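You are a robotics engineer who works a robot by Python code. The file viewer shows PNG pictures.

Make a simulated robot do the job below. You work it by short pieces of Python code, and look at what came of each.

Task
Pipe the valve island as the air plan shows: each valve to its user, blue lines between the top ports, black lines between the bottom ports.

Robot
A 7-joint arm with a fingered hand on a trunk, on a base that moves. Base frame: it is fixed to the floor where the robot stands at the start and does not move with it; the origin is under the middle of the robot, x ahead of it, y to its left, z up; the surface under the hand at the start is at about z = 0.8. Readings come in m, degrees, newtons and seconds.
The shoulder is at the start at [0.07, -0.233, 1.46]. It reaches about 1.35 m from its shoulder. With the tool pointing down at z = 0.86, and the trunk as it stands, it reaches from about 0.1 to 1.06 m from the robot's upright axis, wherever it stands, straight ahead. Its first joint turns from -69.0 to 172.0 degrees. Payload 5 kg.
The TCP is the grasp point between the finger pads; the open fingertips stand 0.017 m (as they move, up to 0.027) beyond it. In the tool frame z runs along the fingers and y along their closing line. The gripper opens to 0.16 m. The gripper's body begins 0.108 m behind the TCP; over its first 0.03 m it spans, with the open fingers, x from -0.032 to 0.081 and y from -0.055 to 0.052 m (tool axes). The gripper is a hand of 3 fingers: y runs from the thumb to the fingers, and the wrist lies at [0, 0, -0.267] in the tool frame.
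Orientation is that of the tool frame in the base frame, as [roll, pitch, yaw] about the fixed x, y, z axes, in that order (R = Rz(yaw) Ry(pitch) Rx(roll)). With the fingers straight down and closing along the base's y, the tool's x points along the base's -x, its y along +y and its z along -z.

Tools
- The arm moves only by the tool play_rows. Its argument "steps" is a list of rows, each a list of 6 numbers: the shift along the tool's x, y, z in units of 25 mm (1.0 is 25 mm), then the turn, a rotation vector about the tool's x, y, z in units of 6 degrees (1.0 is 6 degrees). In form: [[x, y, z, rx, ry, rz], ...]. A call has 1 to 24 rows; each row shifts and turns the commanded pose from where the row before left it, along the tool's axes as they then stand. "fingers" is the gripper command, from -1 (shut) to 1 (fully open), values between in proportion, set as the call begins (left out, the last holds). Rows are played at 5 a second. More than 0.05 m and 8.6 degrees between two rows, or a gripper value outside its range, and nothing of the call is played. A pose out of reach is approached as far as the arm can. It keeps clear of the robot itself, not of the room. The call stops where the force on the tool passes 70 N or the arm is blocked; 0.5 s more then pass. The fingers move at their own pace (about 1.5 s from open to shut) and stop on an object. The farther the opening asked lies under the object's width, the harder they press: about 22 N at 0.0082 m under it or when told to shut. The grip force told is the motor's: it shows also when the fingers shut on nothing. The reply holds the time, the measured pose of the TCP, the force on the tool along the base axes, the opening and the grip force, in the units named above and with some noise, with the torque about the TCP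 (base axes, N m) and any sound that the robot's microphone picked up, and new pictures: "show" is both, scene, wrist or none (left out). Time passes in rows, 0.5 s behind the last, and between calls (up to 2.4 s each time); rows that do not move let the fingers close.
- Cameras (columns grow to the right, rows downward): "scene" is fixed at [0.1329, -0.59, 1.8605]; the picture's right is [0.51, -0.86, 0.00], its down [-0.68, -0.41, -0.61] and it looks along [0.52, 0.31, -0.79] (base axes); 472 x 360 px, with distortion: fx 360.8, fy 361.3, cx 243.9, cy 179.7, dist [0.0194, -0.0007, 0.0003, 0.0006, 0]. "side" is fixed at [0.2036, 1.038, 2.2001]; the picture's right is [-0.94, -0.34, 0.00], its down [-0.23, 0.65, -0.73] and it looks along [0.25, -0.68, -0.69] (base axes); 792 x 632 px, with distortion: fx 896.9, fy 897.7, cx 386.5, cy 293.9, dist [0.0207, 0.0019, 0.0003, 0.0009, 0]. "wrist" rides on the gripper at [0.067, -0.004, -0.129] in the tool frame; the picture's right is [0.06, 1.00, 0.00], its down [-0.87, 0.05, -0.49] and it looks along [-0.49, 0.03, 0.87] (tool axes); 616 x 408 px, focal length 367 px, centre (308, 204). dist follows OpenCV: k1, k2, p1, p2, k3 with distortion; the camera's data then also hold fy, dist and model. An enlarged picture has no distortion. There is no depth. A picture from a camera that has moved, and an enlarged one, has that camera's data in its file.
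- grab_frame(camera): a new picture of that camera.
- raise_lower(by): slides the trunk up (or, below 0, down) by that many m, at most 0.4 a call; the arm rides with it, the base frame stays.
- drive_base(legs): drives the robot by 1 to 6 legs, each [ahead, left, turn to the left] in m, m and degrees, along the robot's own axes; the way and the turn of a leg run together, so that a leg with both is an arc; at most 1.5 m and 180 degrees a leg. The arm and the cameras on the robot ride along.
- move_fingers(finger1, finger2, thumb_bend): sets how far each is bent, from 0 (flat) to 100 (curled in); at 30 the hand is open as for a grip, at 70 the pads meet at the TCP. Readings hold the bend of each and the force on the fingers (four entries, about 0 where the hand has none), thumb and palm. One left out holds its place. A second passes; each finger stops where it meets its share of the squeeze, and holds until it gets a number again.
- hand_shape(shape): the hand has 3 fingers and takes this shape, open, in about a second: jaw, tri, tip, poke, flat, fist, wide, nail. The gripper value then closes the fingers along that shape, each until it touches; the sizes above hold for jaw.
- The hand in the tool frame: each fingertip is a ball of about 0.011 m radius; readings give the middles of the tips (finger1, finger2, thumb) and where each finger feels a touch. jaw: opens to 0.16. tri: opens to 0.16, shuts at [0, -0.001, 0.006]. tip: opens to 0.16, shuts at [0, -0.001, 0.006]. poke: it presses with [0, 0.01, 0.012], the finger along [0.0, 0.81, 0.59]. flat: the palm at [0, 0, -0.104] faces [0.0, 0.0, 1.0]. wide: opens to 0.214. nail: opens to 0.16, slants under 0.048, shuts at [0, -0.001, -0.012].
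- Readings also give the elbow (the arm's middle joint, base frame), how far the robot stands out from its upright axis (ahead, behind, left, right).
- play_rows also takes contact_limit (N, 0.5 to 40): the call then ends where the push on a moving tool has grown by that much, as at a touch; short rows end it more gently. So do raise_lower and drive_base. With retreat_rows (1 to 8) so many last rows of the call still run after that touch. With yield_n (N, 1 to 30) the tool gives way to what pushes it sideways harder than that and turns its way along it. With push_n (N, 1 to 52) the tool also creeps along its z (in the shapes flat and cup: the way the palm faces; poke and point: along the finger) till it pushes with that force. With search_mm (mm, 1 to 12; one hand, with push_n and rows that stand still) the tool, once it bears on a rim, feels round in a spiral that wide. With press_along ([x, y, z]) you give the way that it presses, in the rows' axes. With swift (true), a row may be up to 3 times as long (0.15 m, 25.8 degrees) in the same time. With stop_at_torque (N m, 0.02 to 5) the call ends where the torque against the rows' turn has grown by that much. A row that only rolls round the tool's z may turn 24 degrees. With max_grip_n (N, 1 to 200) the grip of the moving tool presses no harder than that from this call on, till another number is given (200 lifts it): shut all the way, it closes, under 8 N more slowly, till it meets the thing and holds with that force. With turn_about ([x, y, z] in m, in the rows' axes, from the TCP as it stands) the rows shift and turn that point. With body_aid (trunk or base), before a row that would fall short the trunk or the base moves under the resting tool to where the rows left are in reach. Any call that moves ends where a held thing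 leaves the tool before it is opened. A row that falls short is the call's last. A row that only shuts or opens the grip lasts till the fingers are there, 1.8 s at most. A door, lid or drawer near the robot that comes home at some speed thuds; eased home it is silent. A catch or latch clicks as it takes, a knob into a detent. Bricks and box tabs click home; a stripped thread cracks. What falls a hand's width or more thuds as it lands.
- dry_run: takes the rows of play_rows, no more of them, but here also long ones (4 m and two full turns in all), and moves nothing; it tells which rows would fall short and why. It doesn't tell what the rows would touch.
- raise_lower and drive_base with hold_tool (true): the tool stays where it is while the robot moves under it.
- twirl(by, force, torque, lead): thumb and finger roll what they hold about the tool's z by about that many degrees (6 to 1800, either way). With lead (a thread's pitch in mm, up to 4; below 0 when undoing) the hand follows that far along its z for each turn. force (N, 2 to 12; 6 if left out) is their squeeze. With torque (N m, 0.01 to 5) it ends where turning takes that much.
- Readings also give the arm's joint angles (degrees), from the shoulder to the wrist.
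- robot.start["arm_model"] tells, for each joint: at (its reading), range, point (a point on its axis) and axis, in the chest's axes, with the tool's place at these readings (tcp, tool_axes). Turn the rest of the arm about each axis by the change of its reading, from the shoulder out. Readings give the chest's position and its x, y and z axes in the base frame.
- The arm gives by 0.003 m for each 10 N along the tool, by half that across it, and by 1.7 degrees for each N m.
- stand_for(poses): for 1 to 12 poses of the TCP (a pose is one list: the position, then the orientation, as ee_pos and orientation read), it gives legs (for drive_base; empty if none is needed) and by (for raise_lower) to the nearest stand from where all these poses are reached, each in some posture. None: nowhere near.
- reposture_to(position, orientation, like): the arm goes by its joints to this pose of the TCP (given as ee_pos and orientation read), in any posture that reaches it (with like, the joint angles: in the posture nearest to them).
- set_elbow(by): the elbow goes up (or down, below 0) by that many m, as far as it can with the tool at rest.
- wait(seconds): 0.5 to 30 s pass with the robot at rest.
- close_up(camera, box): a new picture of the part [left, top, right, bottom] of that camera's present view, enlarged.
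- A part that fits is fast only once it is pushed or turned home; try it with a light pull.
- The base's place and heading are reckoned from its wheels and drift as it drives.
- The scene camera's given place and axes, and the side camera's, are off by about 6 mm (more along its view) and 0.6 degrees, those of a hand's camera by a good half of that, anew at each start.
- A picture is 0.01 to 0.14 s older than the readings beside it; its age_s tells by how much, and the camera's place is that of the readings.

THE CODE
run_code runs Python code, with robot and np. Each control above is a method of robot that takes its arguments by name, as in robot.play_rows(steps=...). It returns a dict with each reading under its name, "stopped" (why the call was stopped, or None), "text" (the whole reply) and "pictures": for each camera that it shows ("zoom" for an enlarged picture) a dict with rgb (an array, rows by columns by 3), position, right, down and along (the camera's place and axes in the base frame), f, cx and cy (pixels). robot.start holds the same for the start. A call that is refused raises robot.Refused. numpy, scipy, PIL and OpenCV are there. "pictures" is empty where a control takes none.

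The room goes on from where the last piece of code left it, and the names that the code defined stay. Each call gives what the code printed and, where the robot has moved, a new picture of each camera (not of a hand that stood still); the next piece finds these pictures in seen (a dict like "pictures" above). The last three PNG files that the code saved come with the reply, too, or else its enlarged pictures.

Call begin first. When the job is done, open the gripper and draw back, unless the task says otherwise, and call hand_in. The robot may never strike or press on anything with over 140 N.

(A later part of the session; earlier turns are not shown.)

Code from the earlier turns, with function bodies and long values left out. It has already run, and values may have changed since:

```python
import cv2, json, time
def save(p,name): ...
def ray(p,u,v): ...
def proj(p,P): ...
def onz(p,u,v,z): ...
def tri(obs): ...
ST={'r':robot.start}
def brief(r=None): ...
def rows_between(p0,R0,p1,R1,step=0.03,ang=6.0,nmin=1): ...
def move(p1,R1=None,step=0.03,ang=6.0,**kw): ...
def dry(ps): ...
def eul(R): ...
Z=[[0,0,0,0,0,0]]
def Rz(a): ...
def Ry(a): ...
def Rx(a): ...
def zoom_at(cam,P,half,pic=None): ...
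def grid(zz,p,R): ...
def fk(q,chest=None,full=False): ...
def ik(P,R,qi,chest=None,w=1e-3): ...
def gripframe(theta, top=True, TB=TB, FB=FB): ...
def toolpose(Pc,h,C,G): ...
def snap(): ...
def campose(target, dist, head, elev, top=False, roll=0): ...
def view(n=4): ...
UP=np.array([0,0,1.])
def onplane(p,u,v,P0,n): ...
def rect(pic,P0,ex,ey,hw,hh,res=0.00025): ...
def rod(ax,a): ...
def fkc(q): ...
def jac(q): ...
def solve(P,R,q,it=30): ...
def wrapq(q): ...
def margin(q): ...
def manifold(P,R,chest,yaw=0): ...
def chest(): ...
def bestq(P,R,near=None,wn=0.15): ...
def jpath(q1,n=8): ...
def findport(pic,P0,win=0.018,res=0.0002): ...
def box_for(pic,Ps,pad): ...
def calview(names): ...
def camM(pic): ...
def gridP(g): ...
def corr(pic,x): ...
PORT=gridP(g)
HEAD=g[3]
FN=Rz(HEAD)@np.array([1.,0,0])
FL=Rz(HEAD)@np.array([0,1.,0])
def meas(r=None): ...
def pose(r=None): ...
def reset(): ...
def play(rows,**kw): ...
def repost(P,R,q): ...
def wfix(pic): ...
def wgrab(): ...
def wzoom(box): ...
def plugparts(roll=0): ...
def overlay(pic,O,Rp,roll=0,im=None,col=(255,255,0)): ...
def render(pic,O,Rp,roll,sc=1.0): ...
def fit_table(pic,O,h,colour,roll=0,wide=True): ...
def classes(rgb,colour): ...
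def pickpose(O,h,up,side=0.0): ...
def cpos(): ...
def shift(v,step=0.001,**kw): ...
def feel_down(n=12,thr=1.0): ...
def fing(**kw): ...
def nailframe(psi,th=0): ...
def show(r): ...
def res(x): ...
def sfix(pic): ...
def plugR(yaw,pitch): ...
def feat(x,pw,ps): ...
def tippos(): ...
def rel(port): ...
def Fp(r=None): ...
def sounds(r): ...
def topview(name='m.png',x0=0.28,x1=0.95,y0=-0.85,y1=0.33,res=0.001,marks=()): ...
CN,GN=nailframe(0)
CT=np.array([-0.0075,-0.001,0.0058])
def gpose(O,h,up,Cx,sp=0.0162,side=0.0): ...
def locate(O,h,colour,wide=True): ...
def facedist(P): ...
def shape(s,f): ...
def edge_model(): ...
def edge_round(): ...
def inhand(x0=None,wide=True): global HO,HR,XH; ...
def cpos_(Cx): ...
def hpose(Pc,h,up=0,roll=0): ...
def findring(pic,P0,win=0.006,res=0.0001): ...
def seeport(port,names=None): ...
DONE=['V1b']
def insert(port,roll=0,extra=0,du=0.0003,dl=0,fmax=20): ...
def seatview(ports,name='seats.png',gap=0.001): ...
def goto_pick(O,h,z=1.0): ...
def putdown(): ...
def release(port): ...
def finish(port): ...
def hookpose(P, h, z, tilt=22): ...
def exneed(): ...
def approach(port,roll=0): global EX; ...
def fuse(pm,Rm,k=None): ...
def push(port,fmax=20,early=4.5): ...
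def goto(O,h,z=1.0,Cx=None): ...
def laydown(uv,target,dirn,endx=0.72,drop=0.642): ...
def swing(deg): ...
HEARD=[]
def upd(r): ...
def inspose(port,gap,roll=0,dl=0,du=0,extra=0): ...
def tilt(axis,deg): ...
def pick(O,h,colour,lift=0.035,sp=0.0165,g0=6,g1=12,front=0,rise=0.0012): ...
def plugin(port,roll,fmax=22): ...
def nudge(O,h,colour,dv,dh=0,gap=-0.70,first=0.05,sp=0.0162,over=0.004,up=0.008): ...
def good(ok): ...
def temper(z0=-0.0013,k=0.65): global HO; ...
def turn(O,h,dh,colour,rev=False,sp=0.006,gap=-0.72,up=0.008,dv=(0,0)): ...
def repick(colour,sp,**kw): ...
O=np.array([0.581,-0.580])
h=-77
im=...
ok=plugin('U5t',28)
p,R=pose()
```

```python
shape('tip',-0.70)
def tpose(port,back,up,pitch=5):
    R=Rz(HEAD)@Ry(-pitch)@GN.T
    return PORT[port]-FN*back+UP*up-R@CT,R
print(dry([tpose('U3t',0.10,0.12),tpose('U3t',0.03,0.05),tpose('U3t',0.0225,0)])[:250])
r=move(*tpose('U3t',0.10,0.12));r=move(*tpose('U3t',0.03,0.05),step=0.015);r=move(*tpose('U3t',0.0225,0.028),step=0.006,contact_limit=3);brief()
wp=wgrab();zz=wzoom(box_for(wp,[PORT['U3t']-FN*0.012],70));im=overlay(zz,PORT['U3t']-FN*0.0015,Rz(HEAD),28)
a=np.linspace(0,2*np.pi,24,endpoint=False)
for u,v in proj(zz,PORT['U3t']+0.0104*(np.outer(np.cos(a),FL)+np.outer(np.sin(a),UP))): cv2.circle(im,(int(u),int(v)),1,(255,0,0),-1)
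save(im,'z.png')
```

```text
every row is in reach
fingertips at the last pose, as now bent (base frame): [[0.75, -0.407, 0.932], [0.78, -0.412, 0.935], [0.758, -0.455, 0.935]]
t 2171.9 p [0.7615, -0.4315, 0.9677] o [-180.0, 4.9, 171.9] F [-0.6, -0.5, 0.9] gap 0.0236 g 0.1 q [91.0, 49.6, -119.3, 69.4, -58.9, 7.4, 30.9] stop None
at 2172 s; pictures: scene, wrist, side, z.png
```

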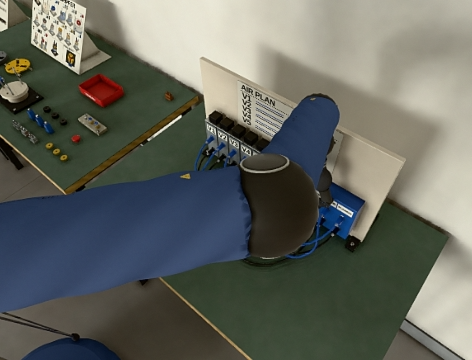

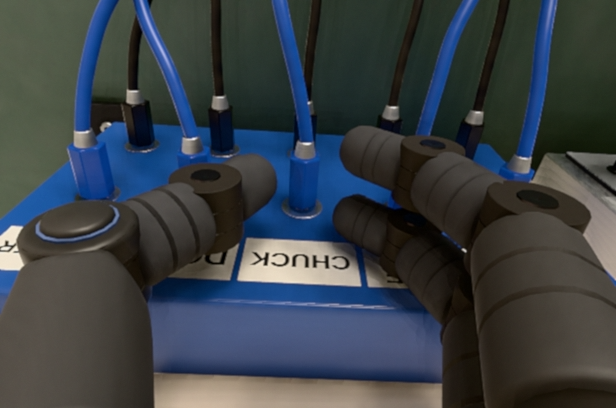

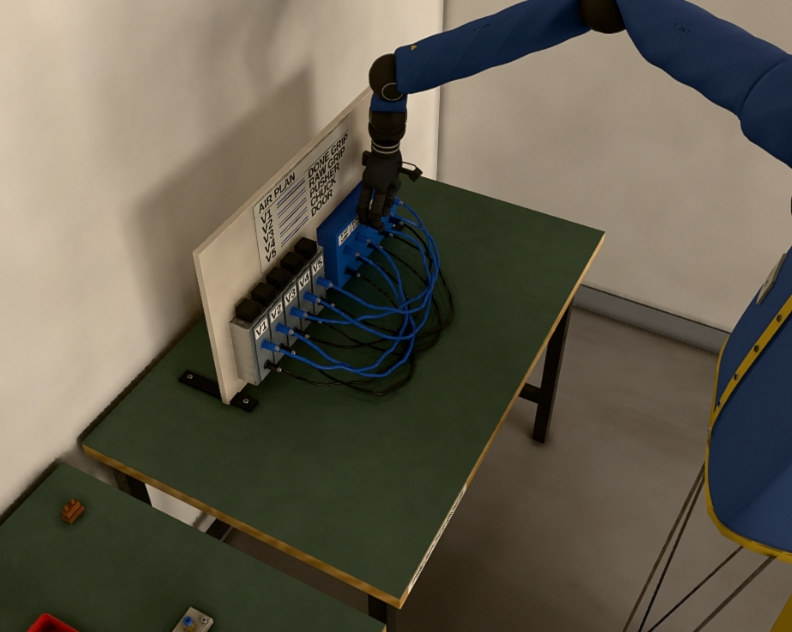

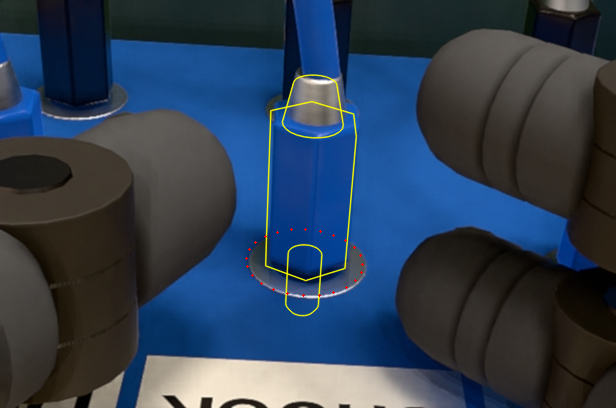

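```python
P,R=tpose('U3t',0.0222,0.0);P=P+FL*0.0004
r=move(P,R,step=0.004,contact_limit=2.5);brief();show(r)
if not r['stopped']:
    r=play(Z*8,fingers=-1,max_grip_n=9);show(r);print(Fp())
    log=[]
    for i in range(8):
        F=Fp();lat=(FL*F[1]*(abs(F[1])>1.6)+UP*F[2]*(abs(F[2])>1.6))*0.00018
        r=shift(FN*0.001+lat,step=0.002);log.append(Fp().tolist())
        if Fp()[0]<-12 or r['stopped']: break
    print(log);show(r)
    im=wzoom([230,140,380,290])['rgb'];save((255*(im/255.)**0.7).astype(np.uint8),'z.png')
```

```text
t 2173.7 p [0.7618, -0.4305, 0.9399] o [-180.0, 4.9, 171.9] F [0.0, -0.6, -0.5] gap 0.0236 g 0.1 q [88.6, 48.7, -118.9, 67.6, -57.2, 7.2, 30.6] stop None
[[0.0147, 0.0218, 0.0059], [-0.0154, 0.0219, 0.0063], [0.0003, -0.0251, 0.0047]] [0.1, 0.0, 0.1, 0.0, 0.0, 0.0] 0.1 None None
[[0.0153, 0.0086, 0.0063], [-0.0153, 0.0125, 0.0073], [-0.0003, -0.0186, 0.0054]] [0.1, 5.1, 0.1, 0.1, 8.4, 0.0] 9.5 [None, [-0.0151, 0.0052, 0.0057], [0.0005, -0.0093, 0.0049]] None
[0.1 0.1 0.2]
[[-1.8, 0.3, -0.7], [-1.0, -0.5, 0.5], [-7.3, 1.4, 0.2], [-8.9, 0.1, 0.3], [-8.9, -1.1, 0.4], [-9.9, 0.9, -0.9], [-10.2, 0.5, 0.5], [-11.7, -0.2, 0.9]]
[[0.0153, 0.0086, 0.0063], [-0.0153, 0.0127, 0.0054], [-0.0003, -0.0186, 0.0054]] [0.1, 5.9, 0.1, 0.1, 9.1, 0.1] 8.8 [None, [-0.016, 0.0066, 0.0062], [0.0006, -0.0092, 0.0055]] None
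at 2179 s; pictures: scene, wrist, side, z.png
```

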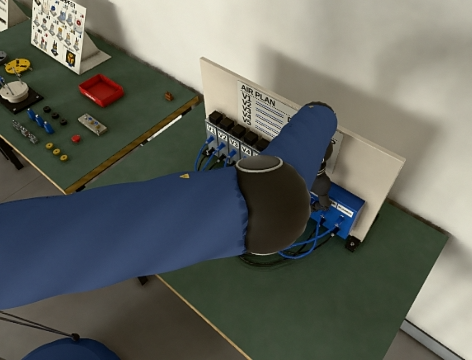

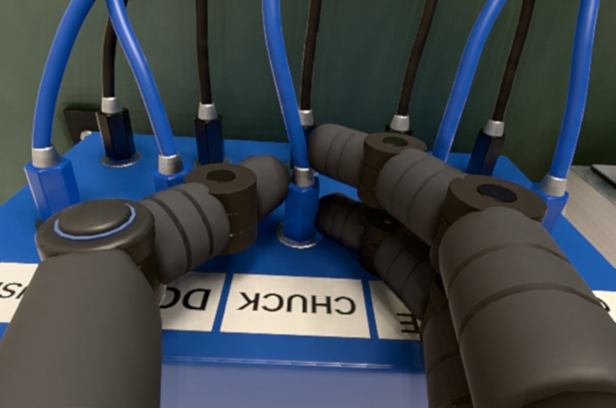

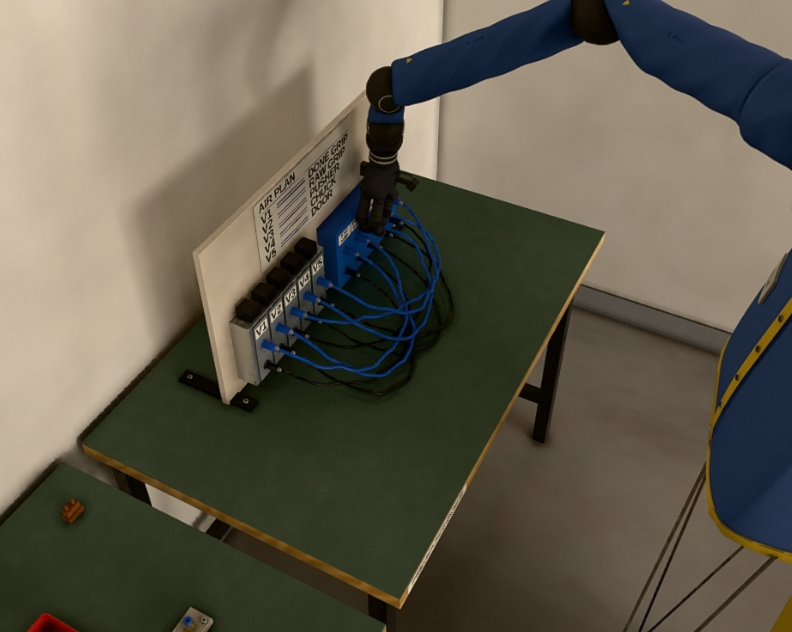

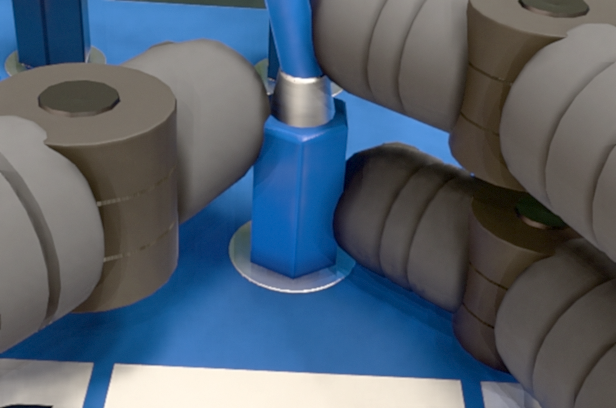

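```python
log=[]
for i in range(10):
    r=shift(-FN*0.001);log.append(float(Fp()[0]))
    if Fp()[0]>4: break
print(log)
r=shift(FN*0.002);print(Fp())
r=play(Z*5,fingers=-0.70);show(r)
r=shift(-FN*0.004,step=0.002);r=shift(UP*0.04-FN*0.008,step=0.008);print(Fp())
r=shift(UP*0.07-FN*0.08,step=0.02)
r=move(*hpose([0.50,-0.58,1.16],HEAD,0,0));upd(robot.wait(seconds=3))
seatview([f'U{i}t' for i in range(1,6)]+['U3b'],'seats_top.png')
```

```text
[-8.3, -8.8, -5.1, -4.3, 0.2, 5.6]
[-2.2  0.6 -0.6]
[[0.0149, 0.0224, 0.0055], [-0.0148, 0.0243, 0.0062], [0.0, -0.0244, 0.0055]] [0.1, 1.1, 0.1, 0.1, 0.0, 0.1] 0.1 [None, [-0.025, 0.023, 0.0079], None] None
[ 0.6 -0.7  0.5]
at 2196 s; pictures: scene, wrist, side, seats_top.png
```

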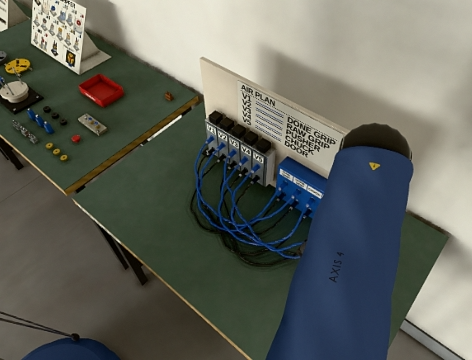

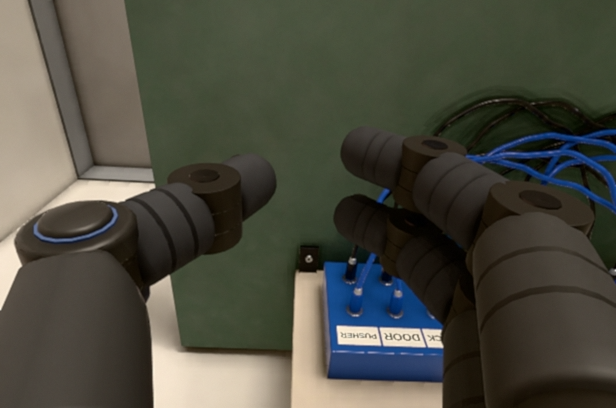

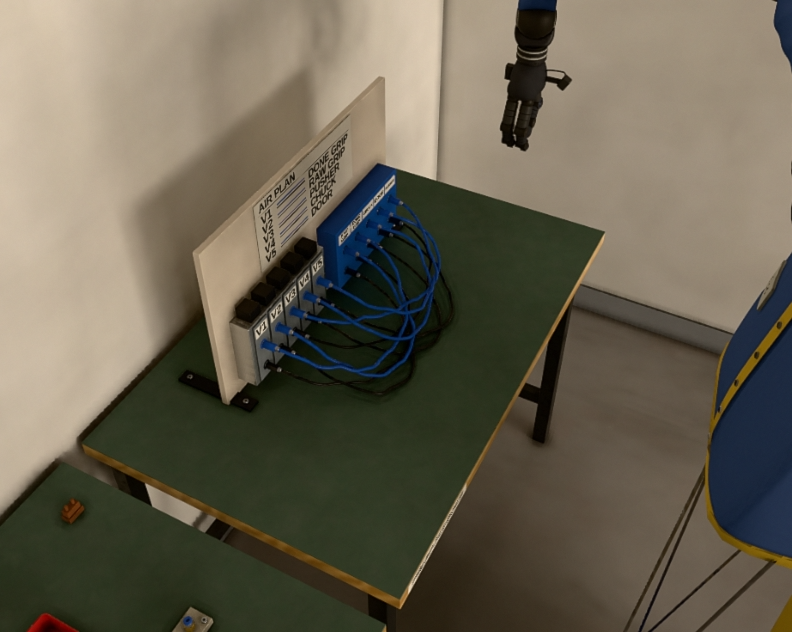

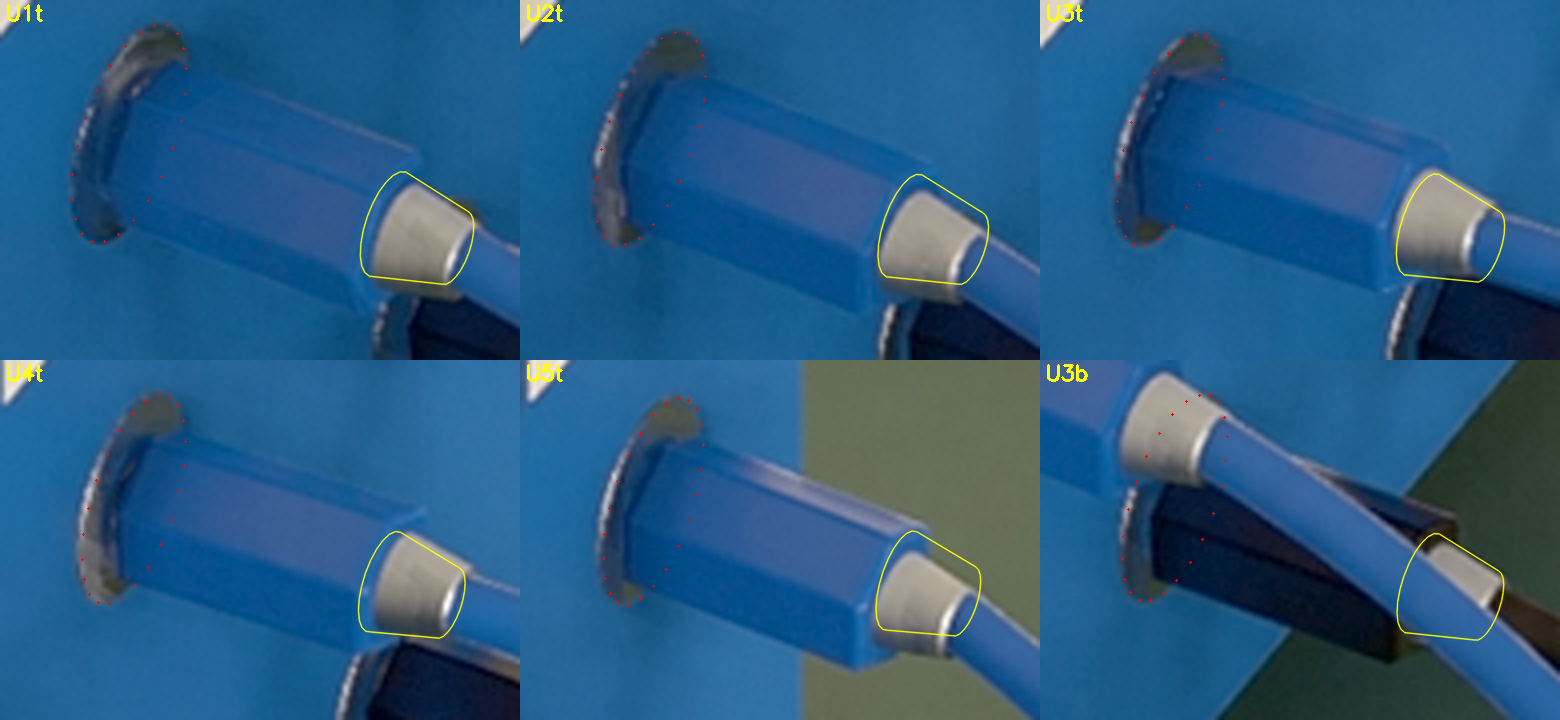

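```python
def ringshot(port):
    wp=wgrab();zz=wzoom(box_for(wp,[PORT[port]-FN*0.008],46));im=(255*(zz['rgb']/255.)**0.7).astype(np.uint8)
    H,W=im.shape[:2];im=np.ascontiguousarray(im[:,W//2-130:W//2+130]);cv2.putText(im,port,(5,20),0,0.7,(255,255,0),2);return im
def home(port,pitch=6,fmax=13.5):
    r=move(*tpose(port,0.03,0.05,pitch),step=0.02)
    r=move(*tpose(port,0.0222,0.026,pitch),step=0.008,contact_limit=3)
    if r['stopped']: return None
    a=ringshot(port)
    P,R=tpose(port,0.0222,0.0,pitch);r=move(P+FL*0.0004,R,step=0.004,contact_limit=2.5)
    if r['stopped']: show(r);return None
    r=play(Z*8,fingers=-1,max_grip_n=10);log=[];n=0
    for i in range(9):
        F=Fp();lat=(FL*F[1]*(abs(F[1])>1.6)+UP*F[2]*(abs(F[2])>1.6))*0.00018
        r=shift(FN*0.001+lat,step=0.002);log.append(round(float(Fp()[0])));n+=1
        if Fp()[0]<-fmax or r['stopped']: break
    print(port,log,r['finger forces'],r['touch'])
    r=shift(-FN*min(0.003,n*0.001),step=0.001)
    r=play(Z*4,fingers=-0.70)
    r=shift(-FN*0.004,step=0.002)
    r=move(*tpose(port,0.0222,0.026,pitch),step=0.008);b=ringshot(port)
    r=move(*tpose(port,0.03,0.05,pitch),step=0.02)
    return np.vstack([a,b])
r=move(*tpose('U5t',0.09,0.11,6));ims=[]
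for n in ['U5t','U4t','U2t','U1t']:
    im=home(n)
    if im is None: print('stopped at',n);break
    ims.append(im)
save(np.hstack(ims),'home.png')
```

```text
U5t [-5, -8, -11, -12, -14] [0.0, 5.3, 0.0, 0.0, 10.4, 0.1] [None, [-0.0157, 0.0045, 0.0063], [-0.0019, -0.0091, 0.0051]]
U4t [-2, -6, -6, -9, -11, -11, -15] [0.0, 6.8, 0.0, 0.0, 7.9, 0.0] [None, [-0.015, 0.0049, 0.0061], [-0.0003, -0.009, 0.0044]]
U2t [-2, -6, -8, -9, -11, -13, -16] [0.0, 5.1, 0.0, 0.0, 9.4, 0.0] [None, [-0.0149, 0.0051, 0.0055], [0.0004, -0.0084, 0.0053]]
U1t [-3, -6, -7, -9, -10, -13, -13, -14] [0.0, 6.6, 0.1, 0.0, 9.3, 0.0] [None, [-0.0167, 0.0068, 0.006], [0.0002, -0.0092, 0.0077]]
at 2261 s; pictures: scene, wrist, side, home.png
```

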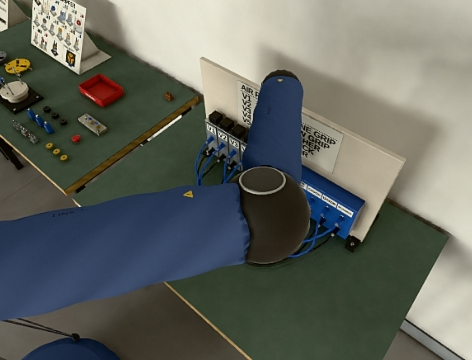

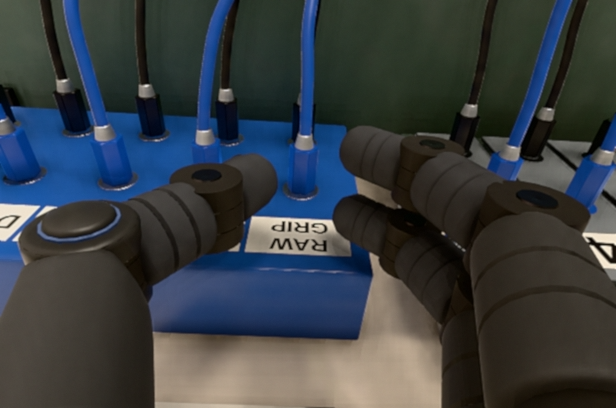

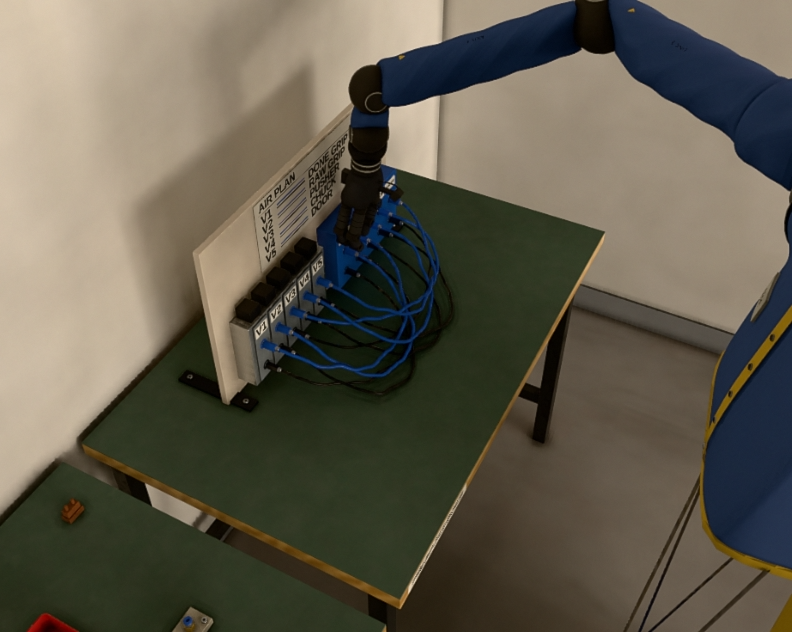

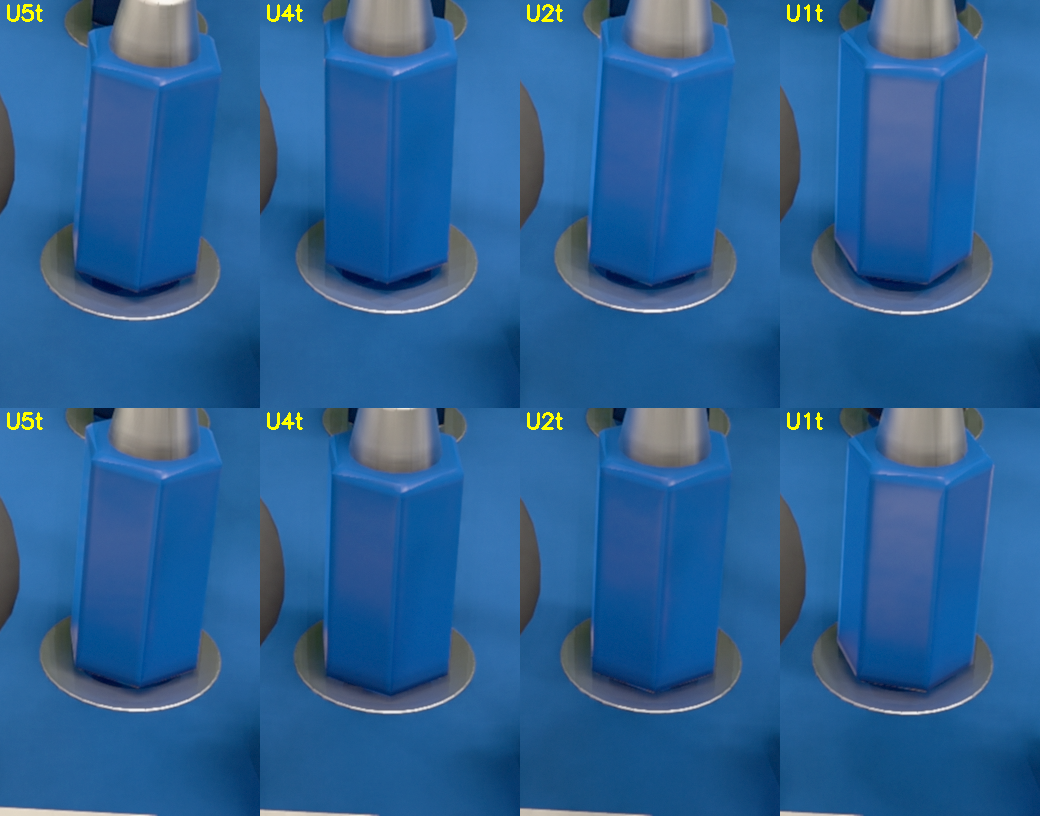

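```python
r=move(*tpose('U1t',0.05,0.07,6));ims=[]
for n in ['V5t','V4t','V3t','V2t','V1t']:
    im=home(n)
    if im is None: print('stopped at',n);break
    ims.append(im)
save(np.hstack(ims),'home.png')
```

```text
V5t [-4, -8, -10, -11, -12, -13, -15] [0.0, 3.5, 0.0, 0.0, 10.5, 0.0] [None, [-0.016, 0.0058, 0.0049], [-0.0001, -0.0078, 0.0054]]
V4t [-2, -5, -6, -9, -11, -11, -14] [0.1, 5.5, 0.0, 0.0, 10.3, 0.0] [None, [-0.0147, 0.0047, 0.0061], [-0.0004, -0.009, 0.0053]]
V3t [-2, -3, -6, -8, -10, -11, -12, -14] [0.0, 5.2, 0.0, 0.1, 8.5, 0.0] [None, [-0.0162, 0.0048, 0.0048], [0.0003, -0.0092, 0.0051]]
V2t [-3, -6, -7, -8, -10, -13, -12, -14] [0.0, 5.6, 0.0, 0.0, 8.4, 0.1] [None, [-0.0159, 0.0058, 0.0046], [-0.0001, -0.0095, 0.0068]]
V1t [-2, -3, -6, -9, -10, -11, -13, -16] [0.0, 6.3, 0.0, 0.0, 10.3, 0.0] [None, [-0.0149, 0.006, 0.0071], [0.0003, -0.0087, 0.0032]]
at 2344 s; pictures: scene, wrist, side, home.png
```

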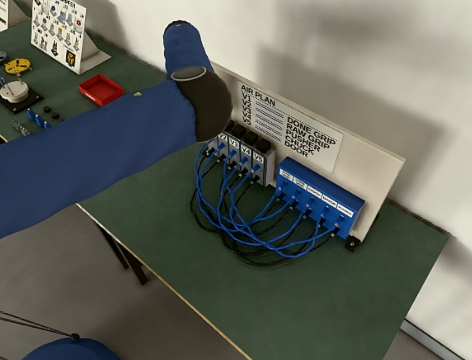

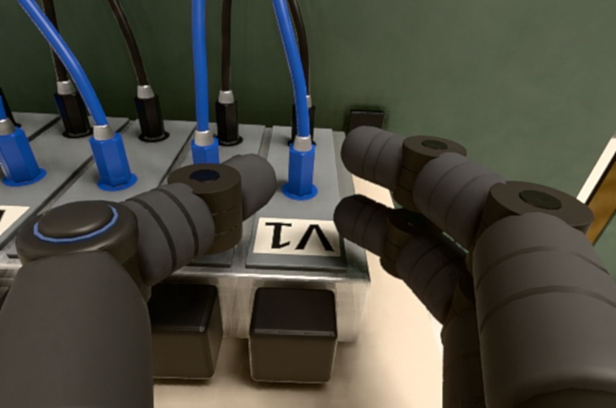

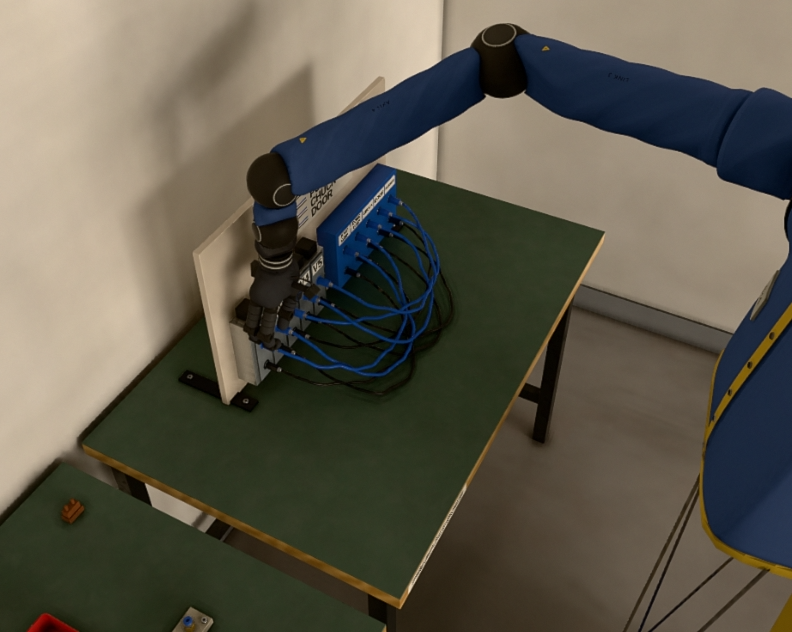

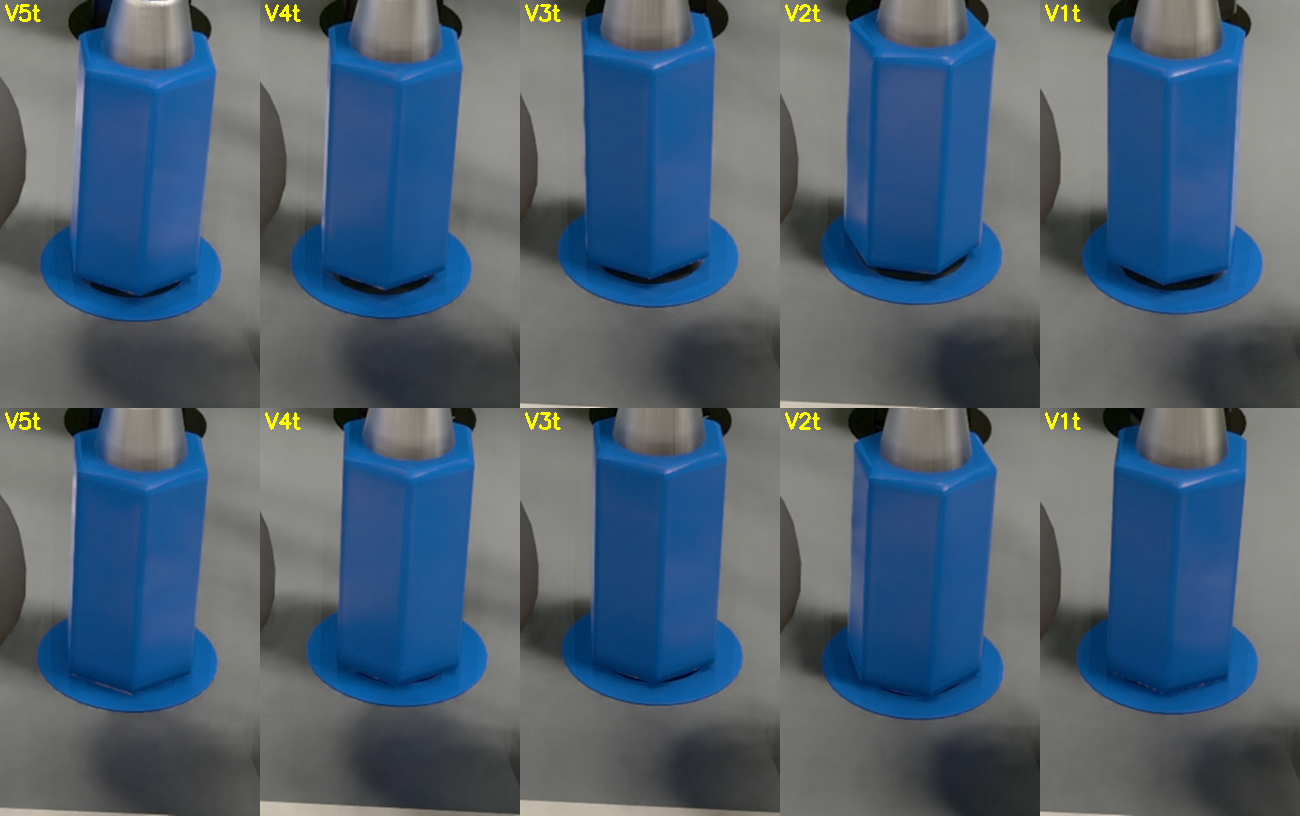

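```python
r=move(*tpose('V1t',0.12,0.14,6));r=move(*hpose([0.50,0.05,1.12],HEAD+90,0,0),step=0.03)
ims=[]
def handshot():
    p,R=pose();z=zoom_at('side',p-R[:,2]*0.06,230);return (255*(z['rgb']/255.)**0.6).astype(np.uint8)
r=move(*hpose([0.52,-0.20,1.12],HEAD+80,0,0),step=0.03)
for s in ['poke','flat','fist']:
    r=upd(robot.hand_shape(shape=s));r=play(Z*6);print(s,r['fingertips'],r['ee_pos'],[l for l in r['text'].split('\n') if 'bend' in l]);ims.append(handshot())
save(np.hstack([cv2.resize(i,(500,int(500*i.shape[0]/i.shape[1]))) for i in ims]),'shapes.png')
```

```text
poke [[0.0149, 0.0249, -0.0229], [-0.0148, 0.0251, -0.0231], [0.0, 0.0312, -0.0198]] [0.5173, -0.2068, 1.1063] ['bend: [71.0, 71.0, 100.0]']
flat [[0.0158, 0.0088, 0.0164], [-0.0149, 0.0093, 0.0156], [-0.0002, 0.0154, 0.0087]] [0.5173, -0.2068, 1.1063] ['bend: [66.0, 66.0, 19.0]']
fist [[0.0151, -0.0363, -0.0164], [-0.0156, -0.0356, -0.0146], [0.0001, 0.0023, -0.0081]] [0.5173, -0.2069, 1.1063] ['bend: [88.0, 88.0, 76.0]']
at 2360 s; pictures: scene, wrist, side, shapes.png
```

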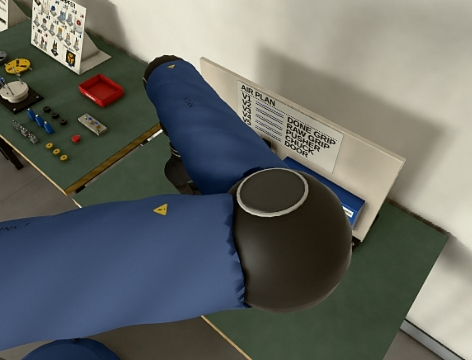

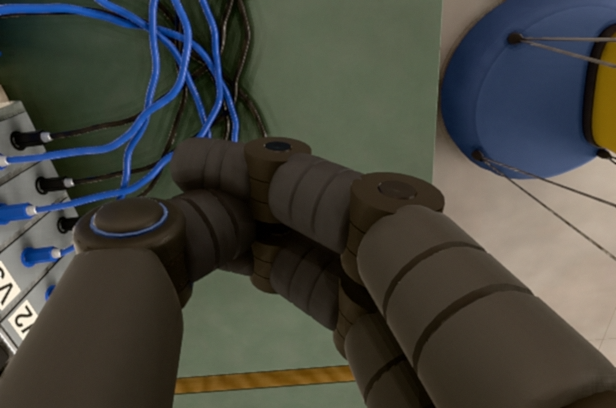

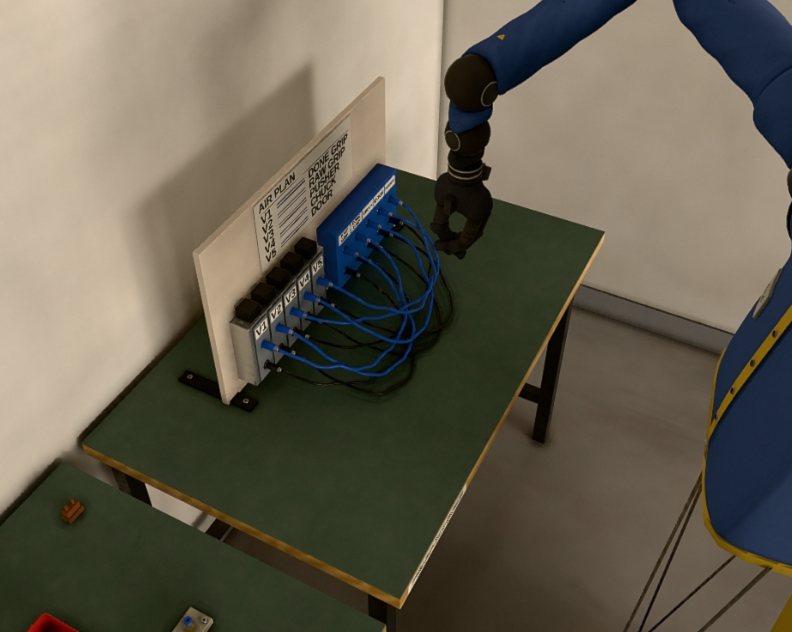

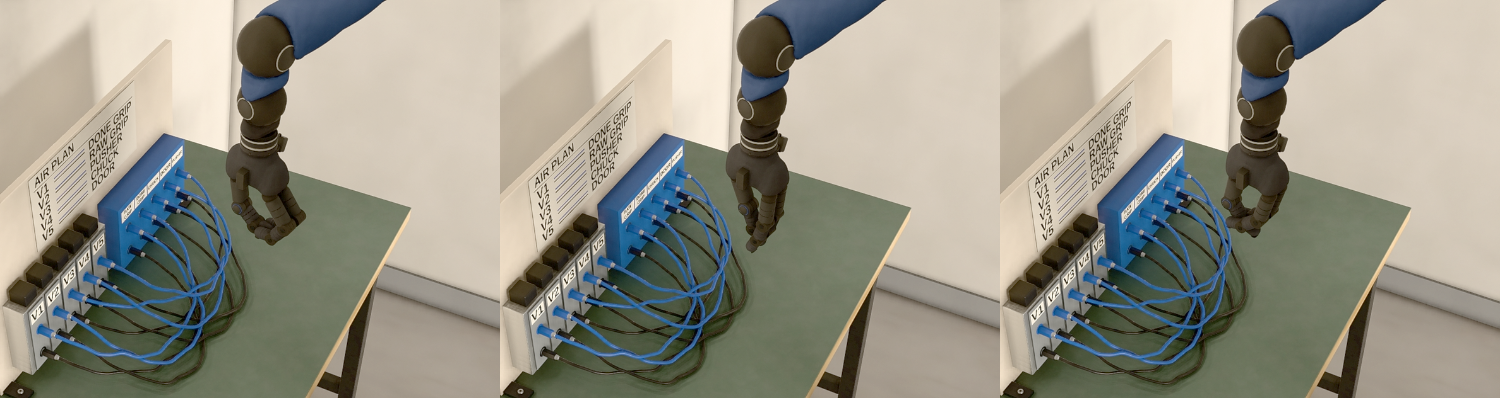

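```python
r=upd(robot.hand_shape(shape='jaw'));r=play(Z*10,fingers=1,max_grip_n=200);print(r['fingertips'])
r=move(*hpose([0.52,-0.10,1.12],HEAD,0,0),step=0.03)
for tb in (38,):
    r=upd(robot.move_fingers(finger1=0,finger2=0,thumb_bend=tb));r=upd(robot.wait(seconds=1));print(tb,r['fingertips'],[l for l in r['text'].split('\n') if 'bend' in l])
z=zoom_at('scene',pose()[0]+UP*0.06,150);save((255*(z['rgb']/255.)**0.6).astype(np.uint8),'shapes.png')
```

```text
[[0.0151, -0.0255, -0.0078], [-0.0154, -0.0247, -0.007], [-0.0003, -0.001, 0.0092]]
38 [[0.0147, -0.0286, -0.0126], [-0.0145, -0.0273, -0.0125], [-0.0007, 0.0014, 0.0048]] ['bend: [86.0, 85.0, 88.0]']
at 2369 s; pictures: scene, wrist, side, shapes.png
```

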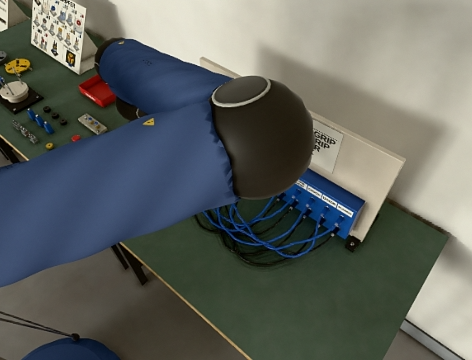

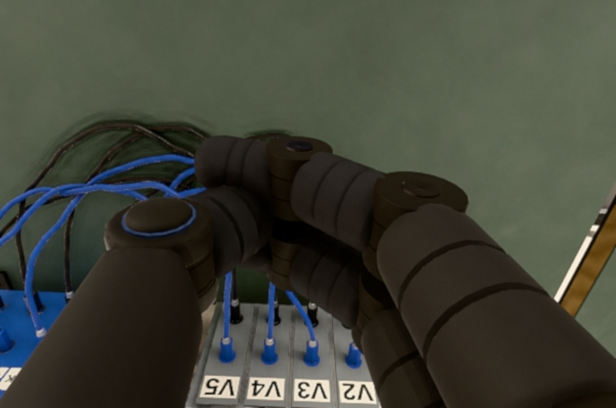

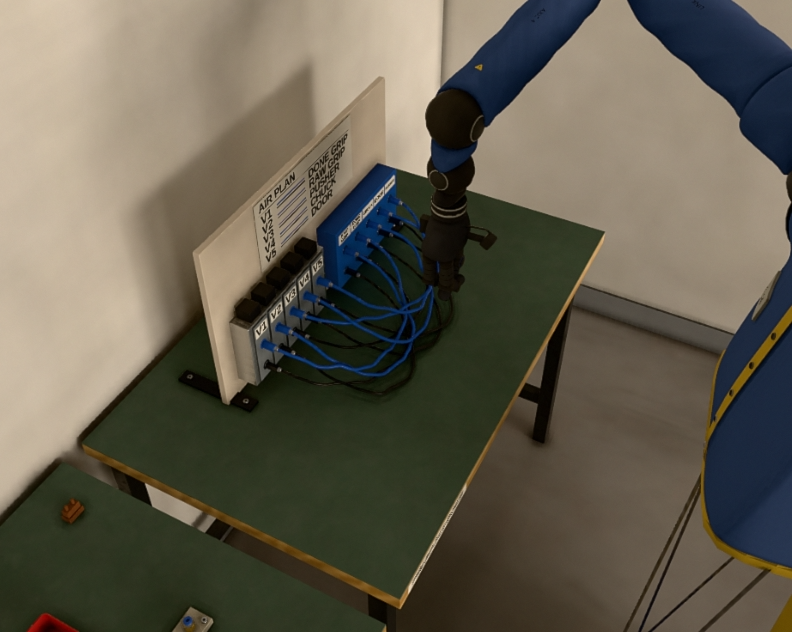

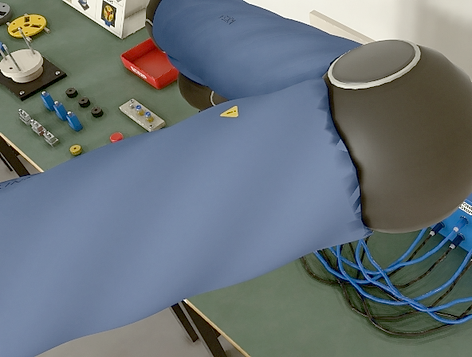

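```python
def fs(r): print(r['fingertips'],r['finger forces'],r.get('touch'),[l for l in r['text'].split('\n') if 'bend' in l],r.get('stopped'))
fs(ST['r'])
r=upd(robot.move_fingers(finger1=100,finger2=100,thumb_bend=60));fs(r)
r=upd(robot.move_fingers(thumb_bend=10));fs(r)
r=upd(robot.wait(seconds=1));fs(r)
```

```text
[[0.0147, -0.0286, -0.0126], [-0.0145, -0.0273, -0.0125], [-0.0007, 0.0014, 0.0048]] [0.0, 0.0, 0.1, 0.0, 0.0, 0.0] None ['bend: [86.0, 85.0, 88.0]'] None
[[0.015, -0.0258, -0.0192], [-0.0157, -0.0252, -0.0177], [-0.0002, 0.0117, -0.0102]] [0.0, 0.1, 0.0, 0.0, 0.0, 0.0] None ['bend: [87.0, 86.0, 88.0]'] None
[[0.0155, -0.025, -0.0196], [-0.015, -0.0245, -0.018], [0.0002, 0.0075, -0.0022]] [0.1, 0.1, 0.0, 0.0, 0.1, 0.1] None ['bend: [87.0, 87.0, 87.0]'] None
[[0.0155, -0.025, -0.0196], [-0.015, -0.0245, -0.018], [-0.0003, 0.0053, -0.001]] [0.0, 0.0, 0.1, 0.1, 0.0, 0.0] None ['bend: [87.0, 87.0, 87.0]'] None
at 2372 s; pictures: scene, wrist, side
```

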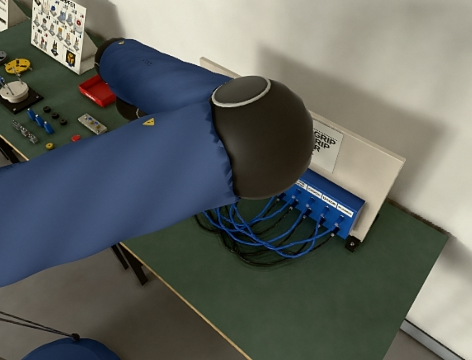

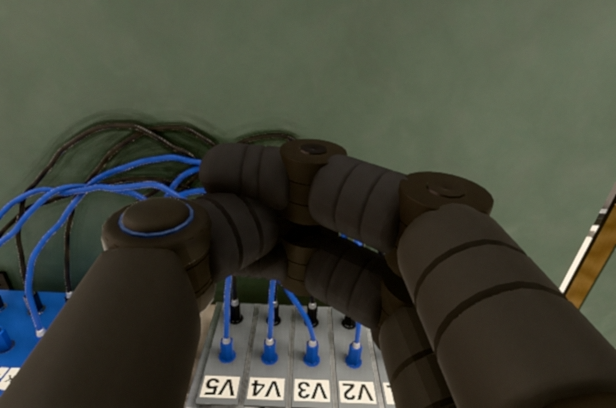

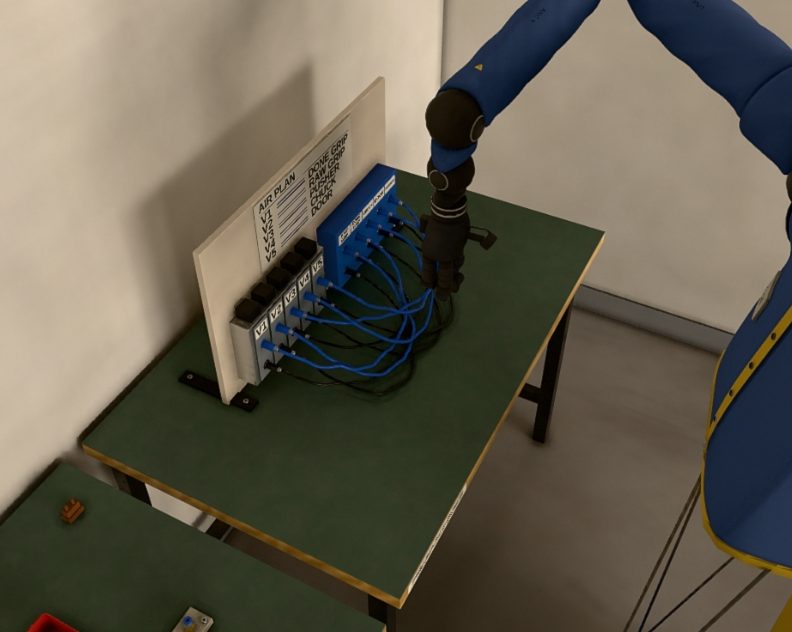

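```python
print(ST['r']['text'])
r=move(*hpose([0.50,0.10,1.25],HEAD+90,55,0),step=0.03);brief()
p,R=pose();a=zoom_at('side',p-R[:,2]*0.04,130);b=wzoom([90,100,500,372])
save((255*(a['rgb']/255.)**0.5).astype(np.uint8),'a.png');save((255*(b['rgb']/255.)**0.5).astype(np.uint8),'b.png')
```

```text
t: 2372.2
ee_pos: [0.5128, -0.0988, 1.1059]
orientation: [-179.8, 0.0, 171.8]
ft_force: [0.2, -0.4, 0.1]
mean force: [-0.12, -0.06, 0.05]
ft_torque: [-0.03, -0.01, 0.0]
finger_gap: 0.025
grasp_force: 0.0
shape: fingers
bend: [87.0, 87.0, 87.0]
finger forces: [0.0, 0.0, 0.1, 0.1, 0.0, 0.0]
fingertips: [[0.0155, -0.025, -0.0196], [-0.015, -0.0245, -0.018], [-0.0003, 0.0053, -0.001]]
joint angles: [107.5, 46.5, -117.6, 122.6, -71.6, 1.9, 81.9]
elbow: [0.3509, -0.465, 1.6053]
trunk travel left (down, up): [-0.891, 0.049]
robot x, y, heading: [-0.1194, 0.1555, 0.0]
stands out: [0.69, 0.28, 0.28, 0.718]
chest position: [-0.1116, 0.1455, 1.4988]
chest axes: [[1.0, 0.0024, -0.0042], [-0.0024, 1.0, 0.0043], [0.0042, -0.0043, 1.0]]
t 2376.1 p [0.5002, 0.1051, 1.2356] o [180.0, 54.8, -97.9] F [-0.4, 0.4, -0.1] gap 0.025 g 0.1 q [97.1, 60.5, -107.5, 129.8, -25.9, 8.3, -12.0] stop None
at 2376 s; pictures: scene, wrist, side, a.png, b.png
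```

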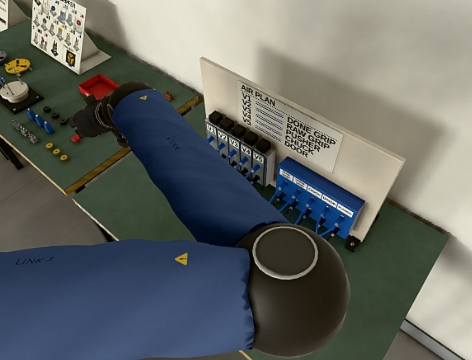

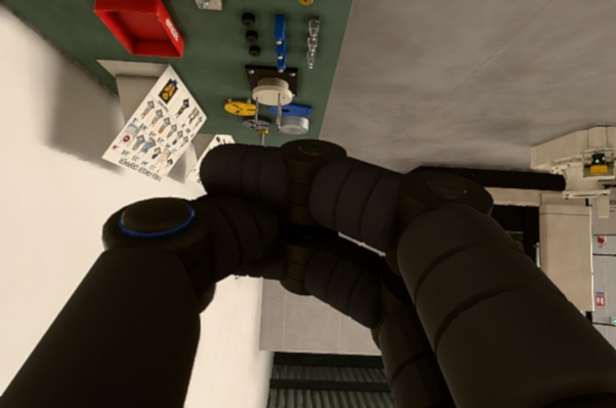

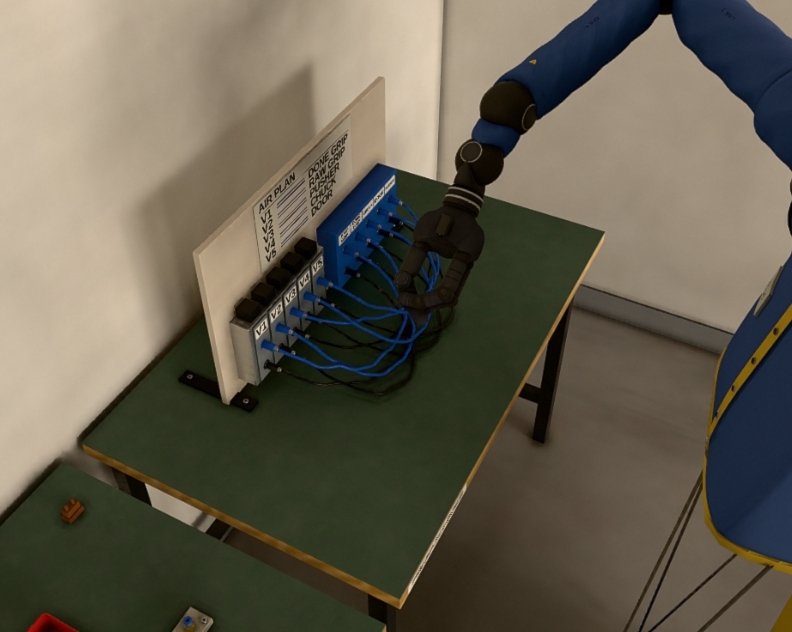

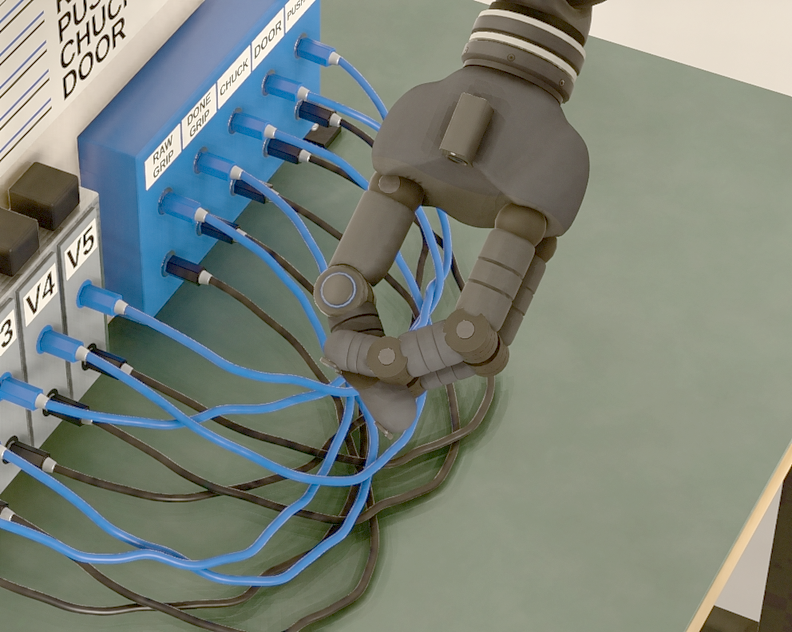

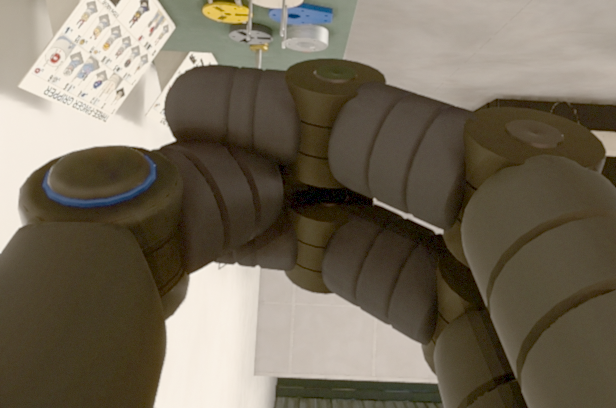

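```python
ims=[]
def shot():
    p,R=pose();a=zoom_at('side',p-R[:,2]*0.03,75);im=(255*(a['rgb']/255.)**0.5).astype(np.uint8);ims.append(cv2.resize(im,(400,int(400*im.shape[0]/im.shape[1]))))
for s in ['fist','flat']:
    r=upd(robot.hand_shape(shape=s));r=upd(robot.wait(seconds=1.5));print(s);fs(r);shot()
save(np.hstack(ims),'a.png')
```

```text
fist
[[0.0148, -0.0438, -0.0325], [-0.0153, -0.044, -0.0332], [-0.0005, 0.0045, -0.0102]] [0.0, 0.0, 0.0, 0.0, 0.0, 0.0] None ['bend: [95.0, 95.0, 78.0]'] None
flat
[[0.0148, -0.027, -0.0006], [-0.0154, -0.0269, -0.002], [0.0005, -0.0037, 0.014]] [0.0, 0.0, 0.0, 0.0, 0.1, 0.1] None ['bend: [81.0, 81.0, 19.0]'] None
at 2382 s; pictures: scene, wrist, side, a.png
```

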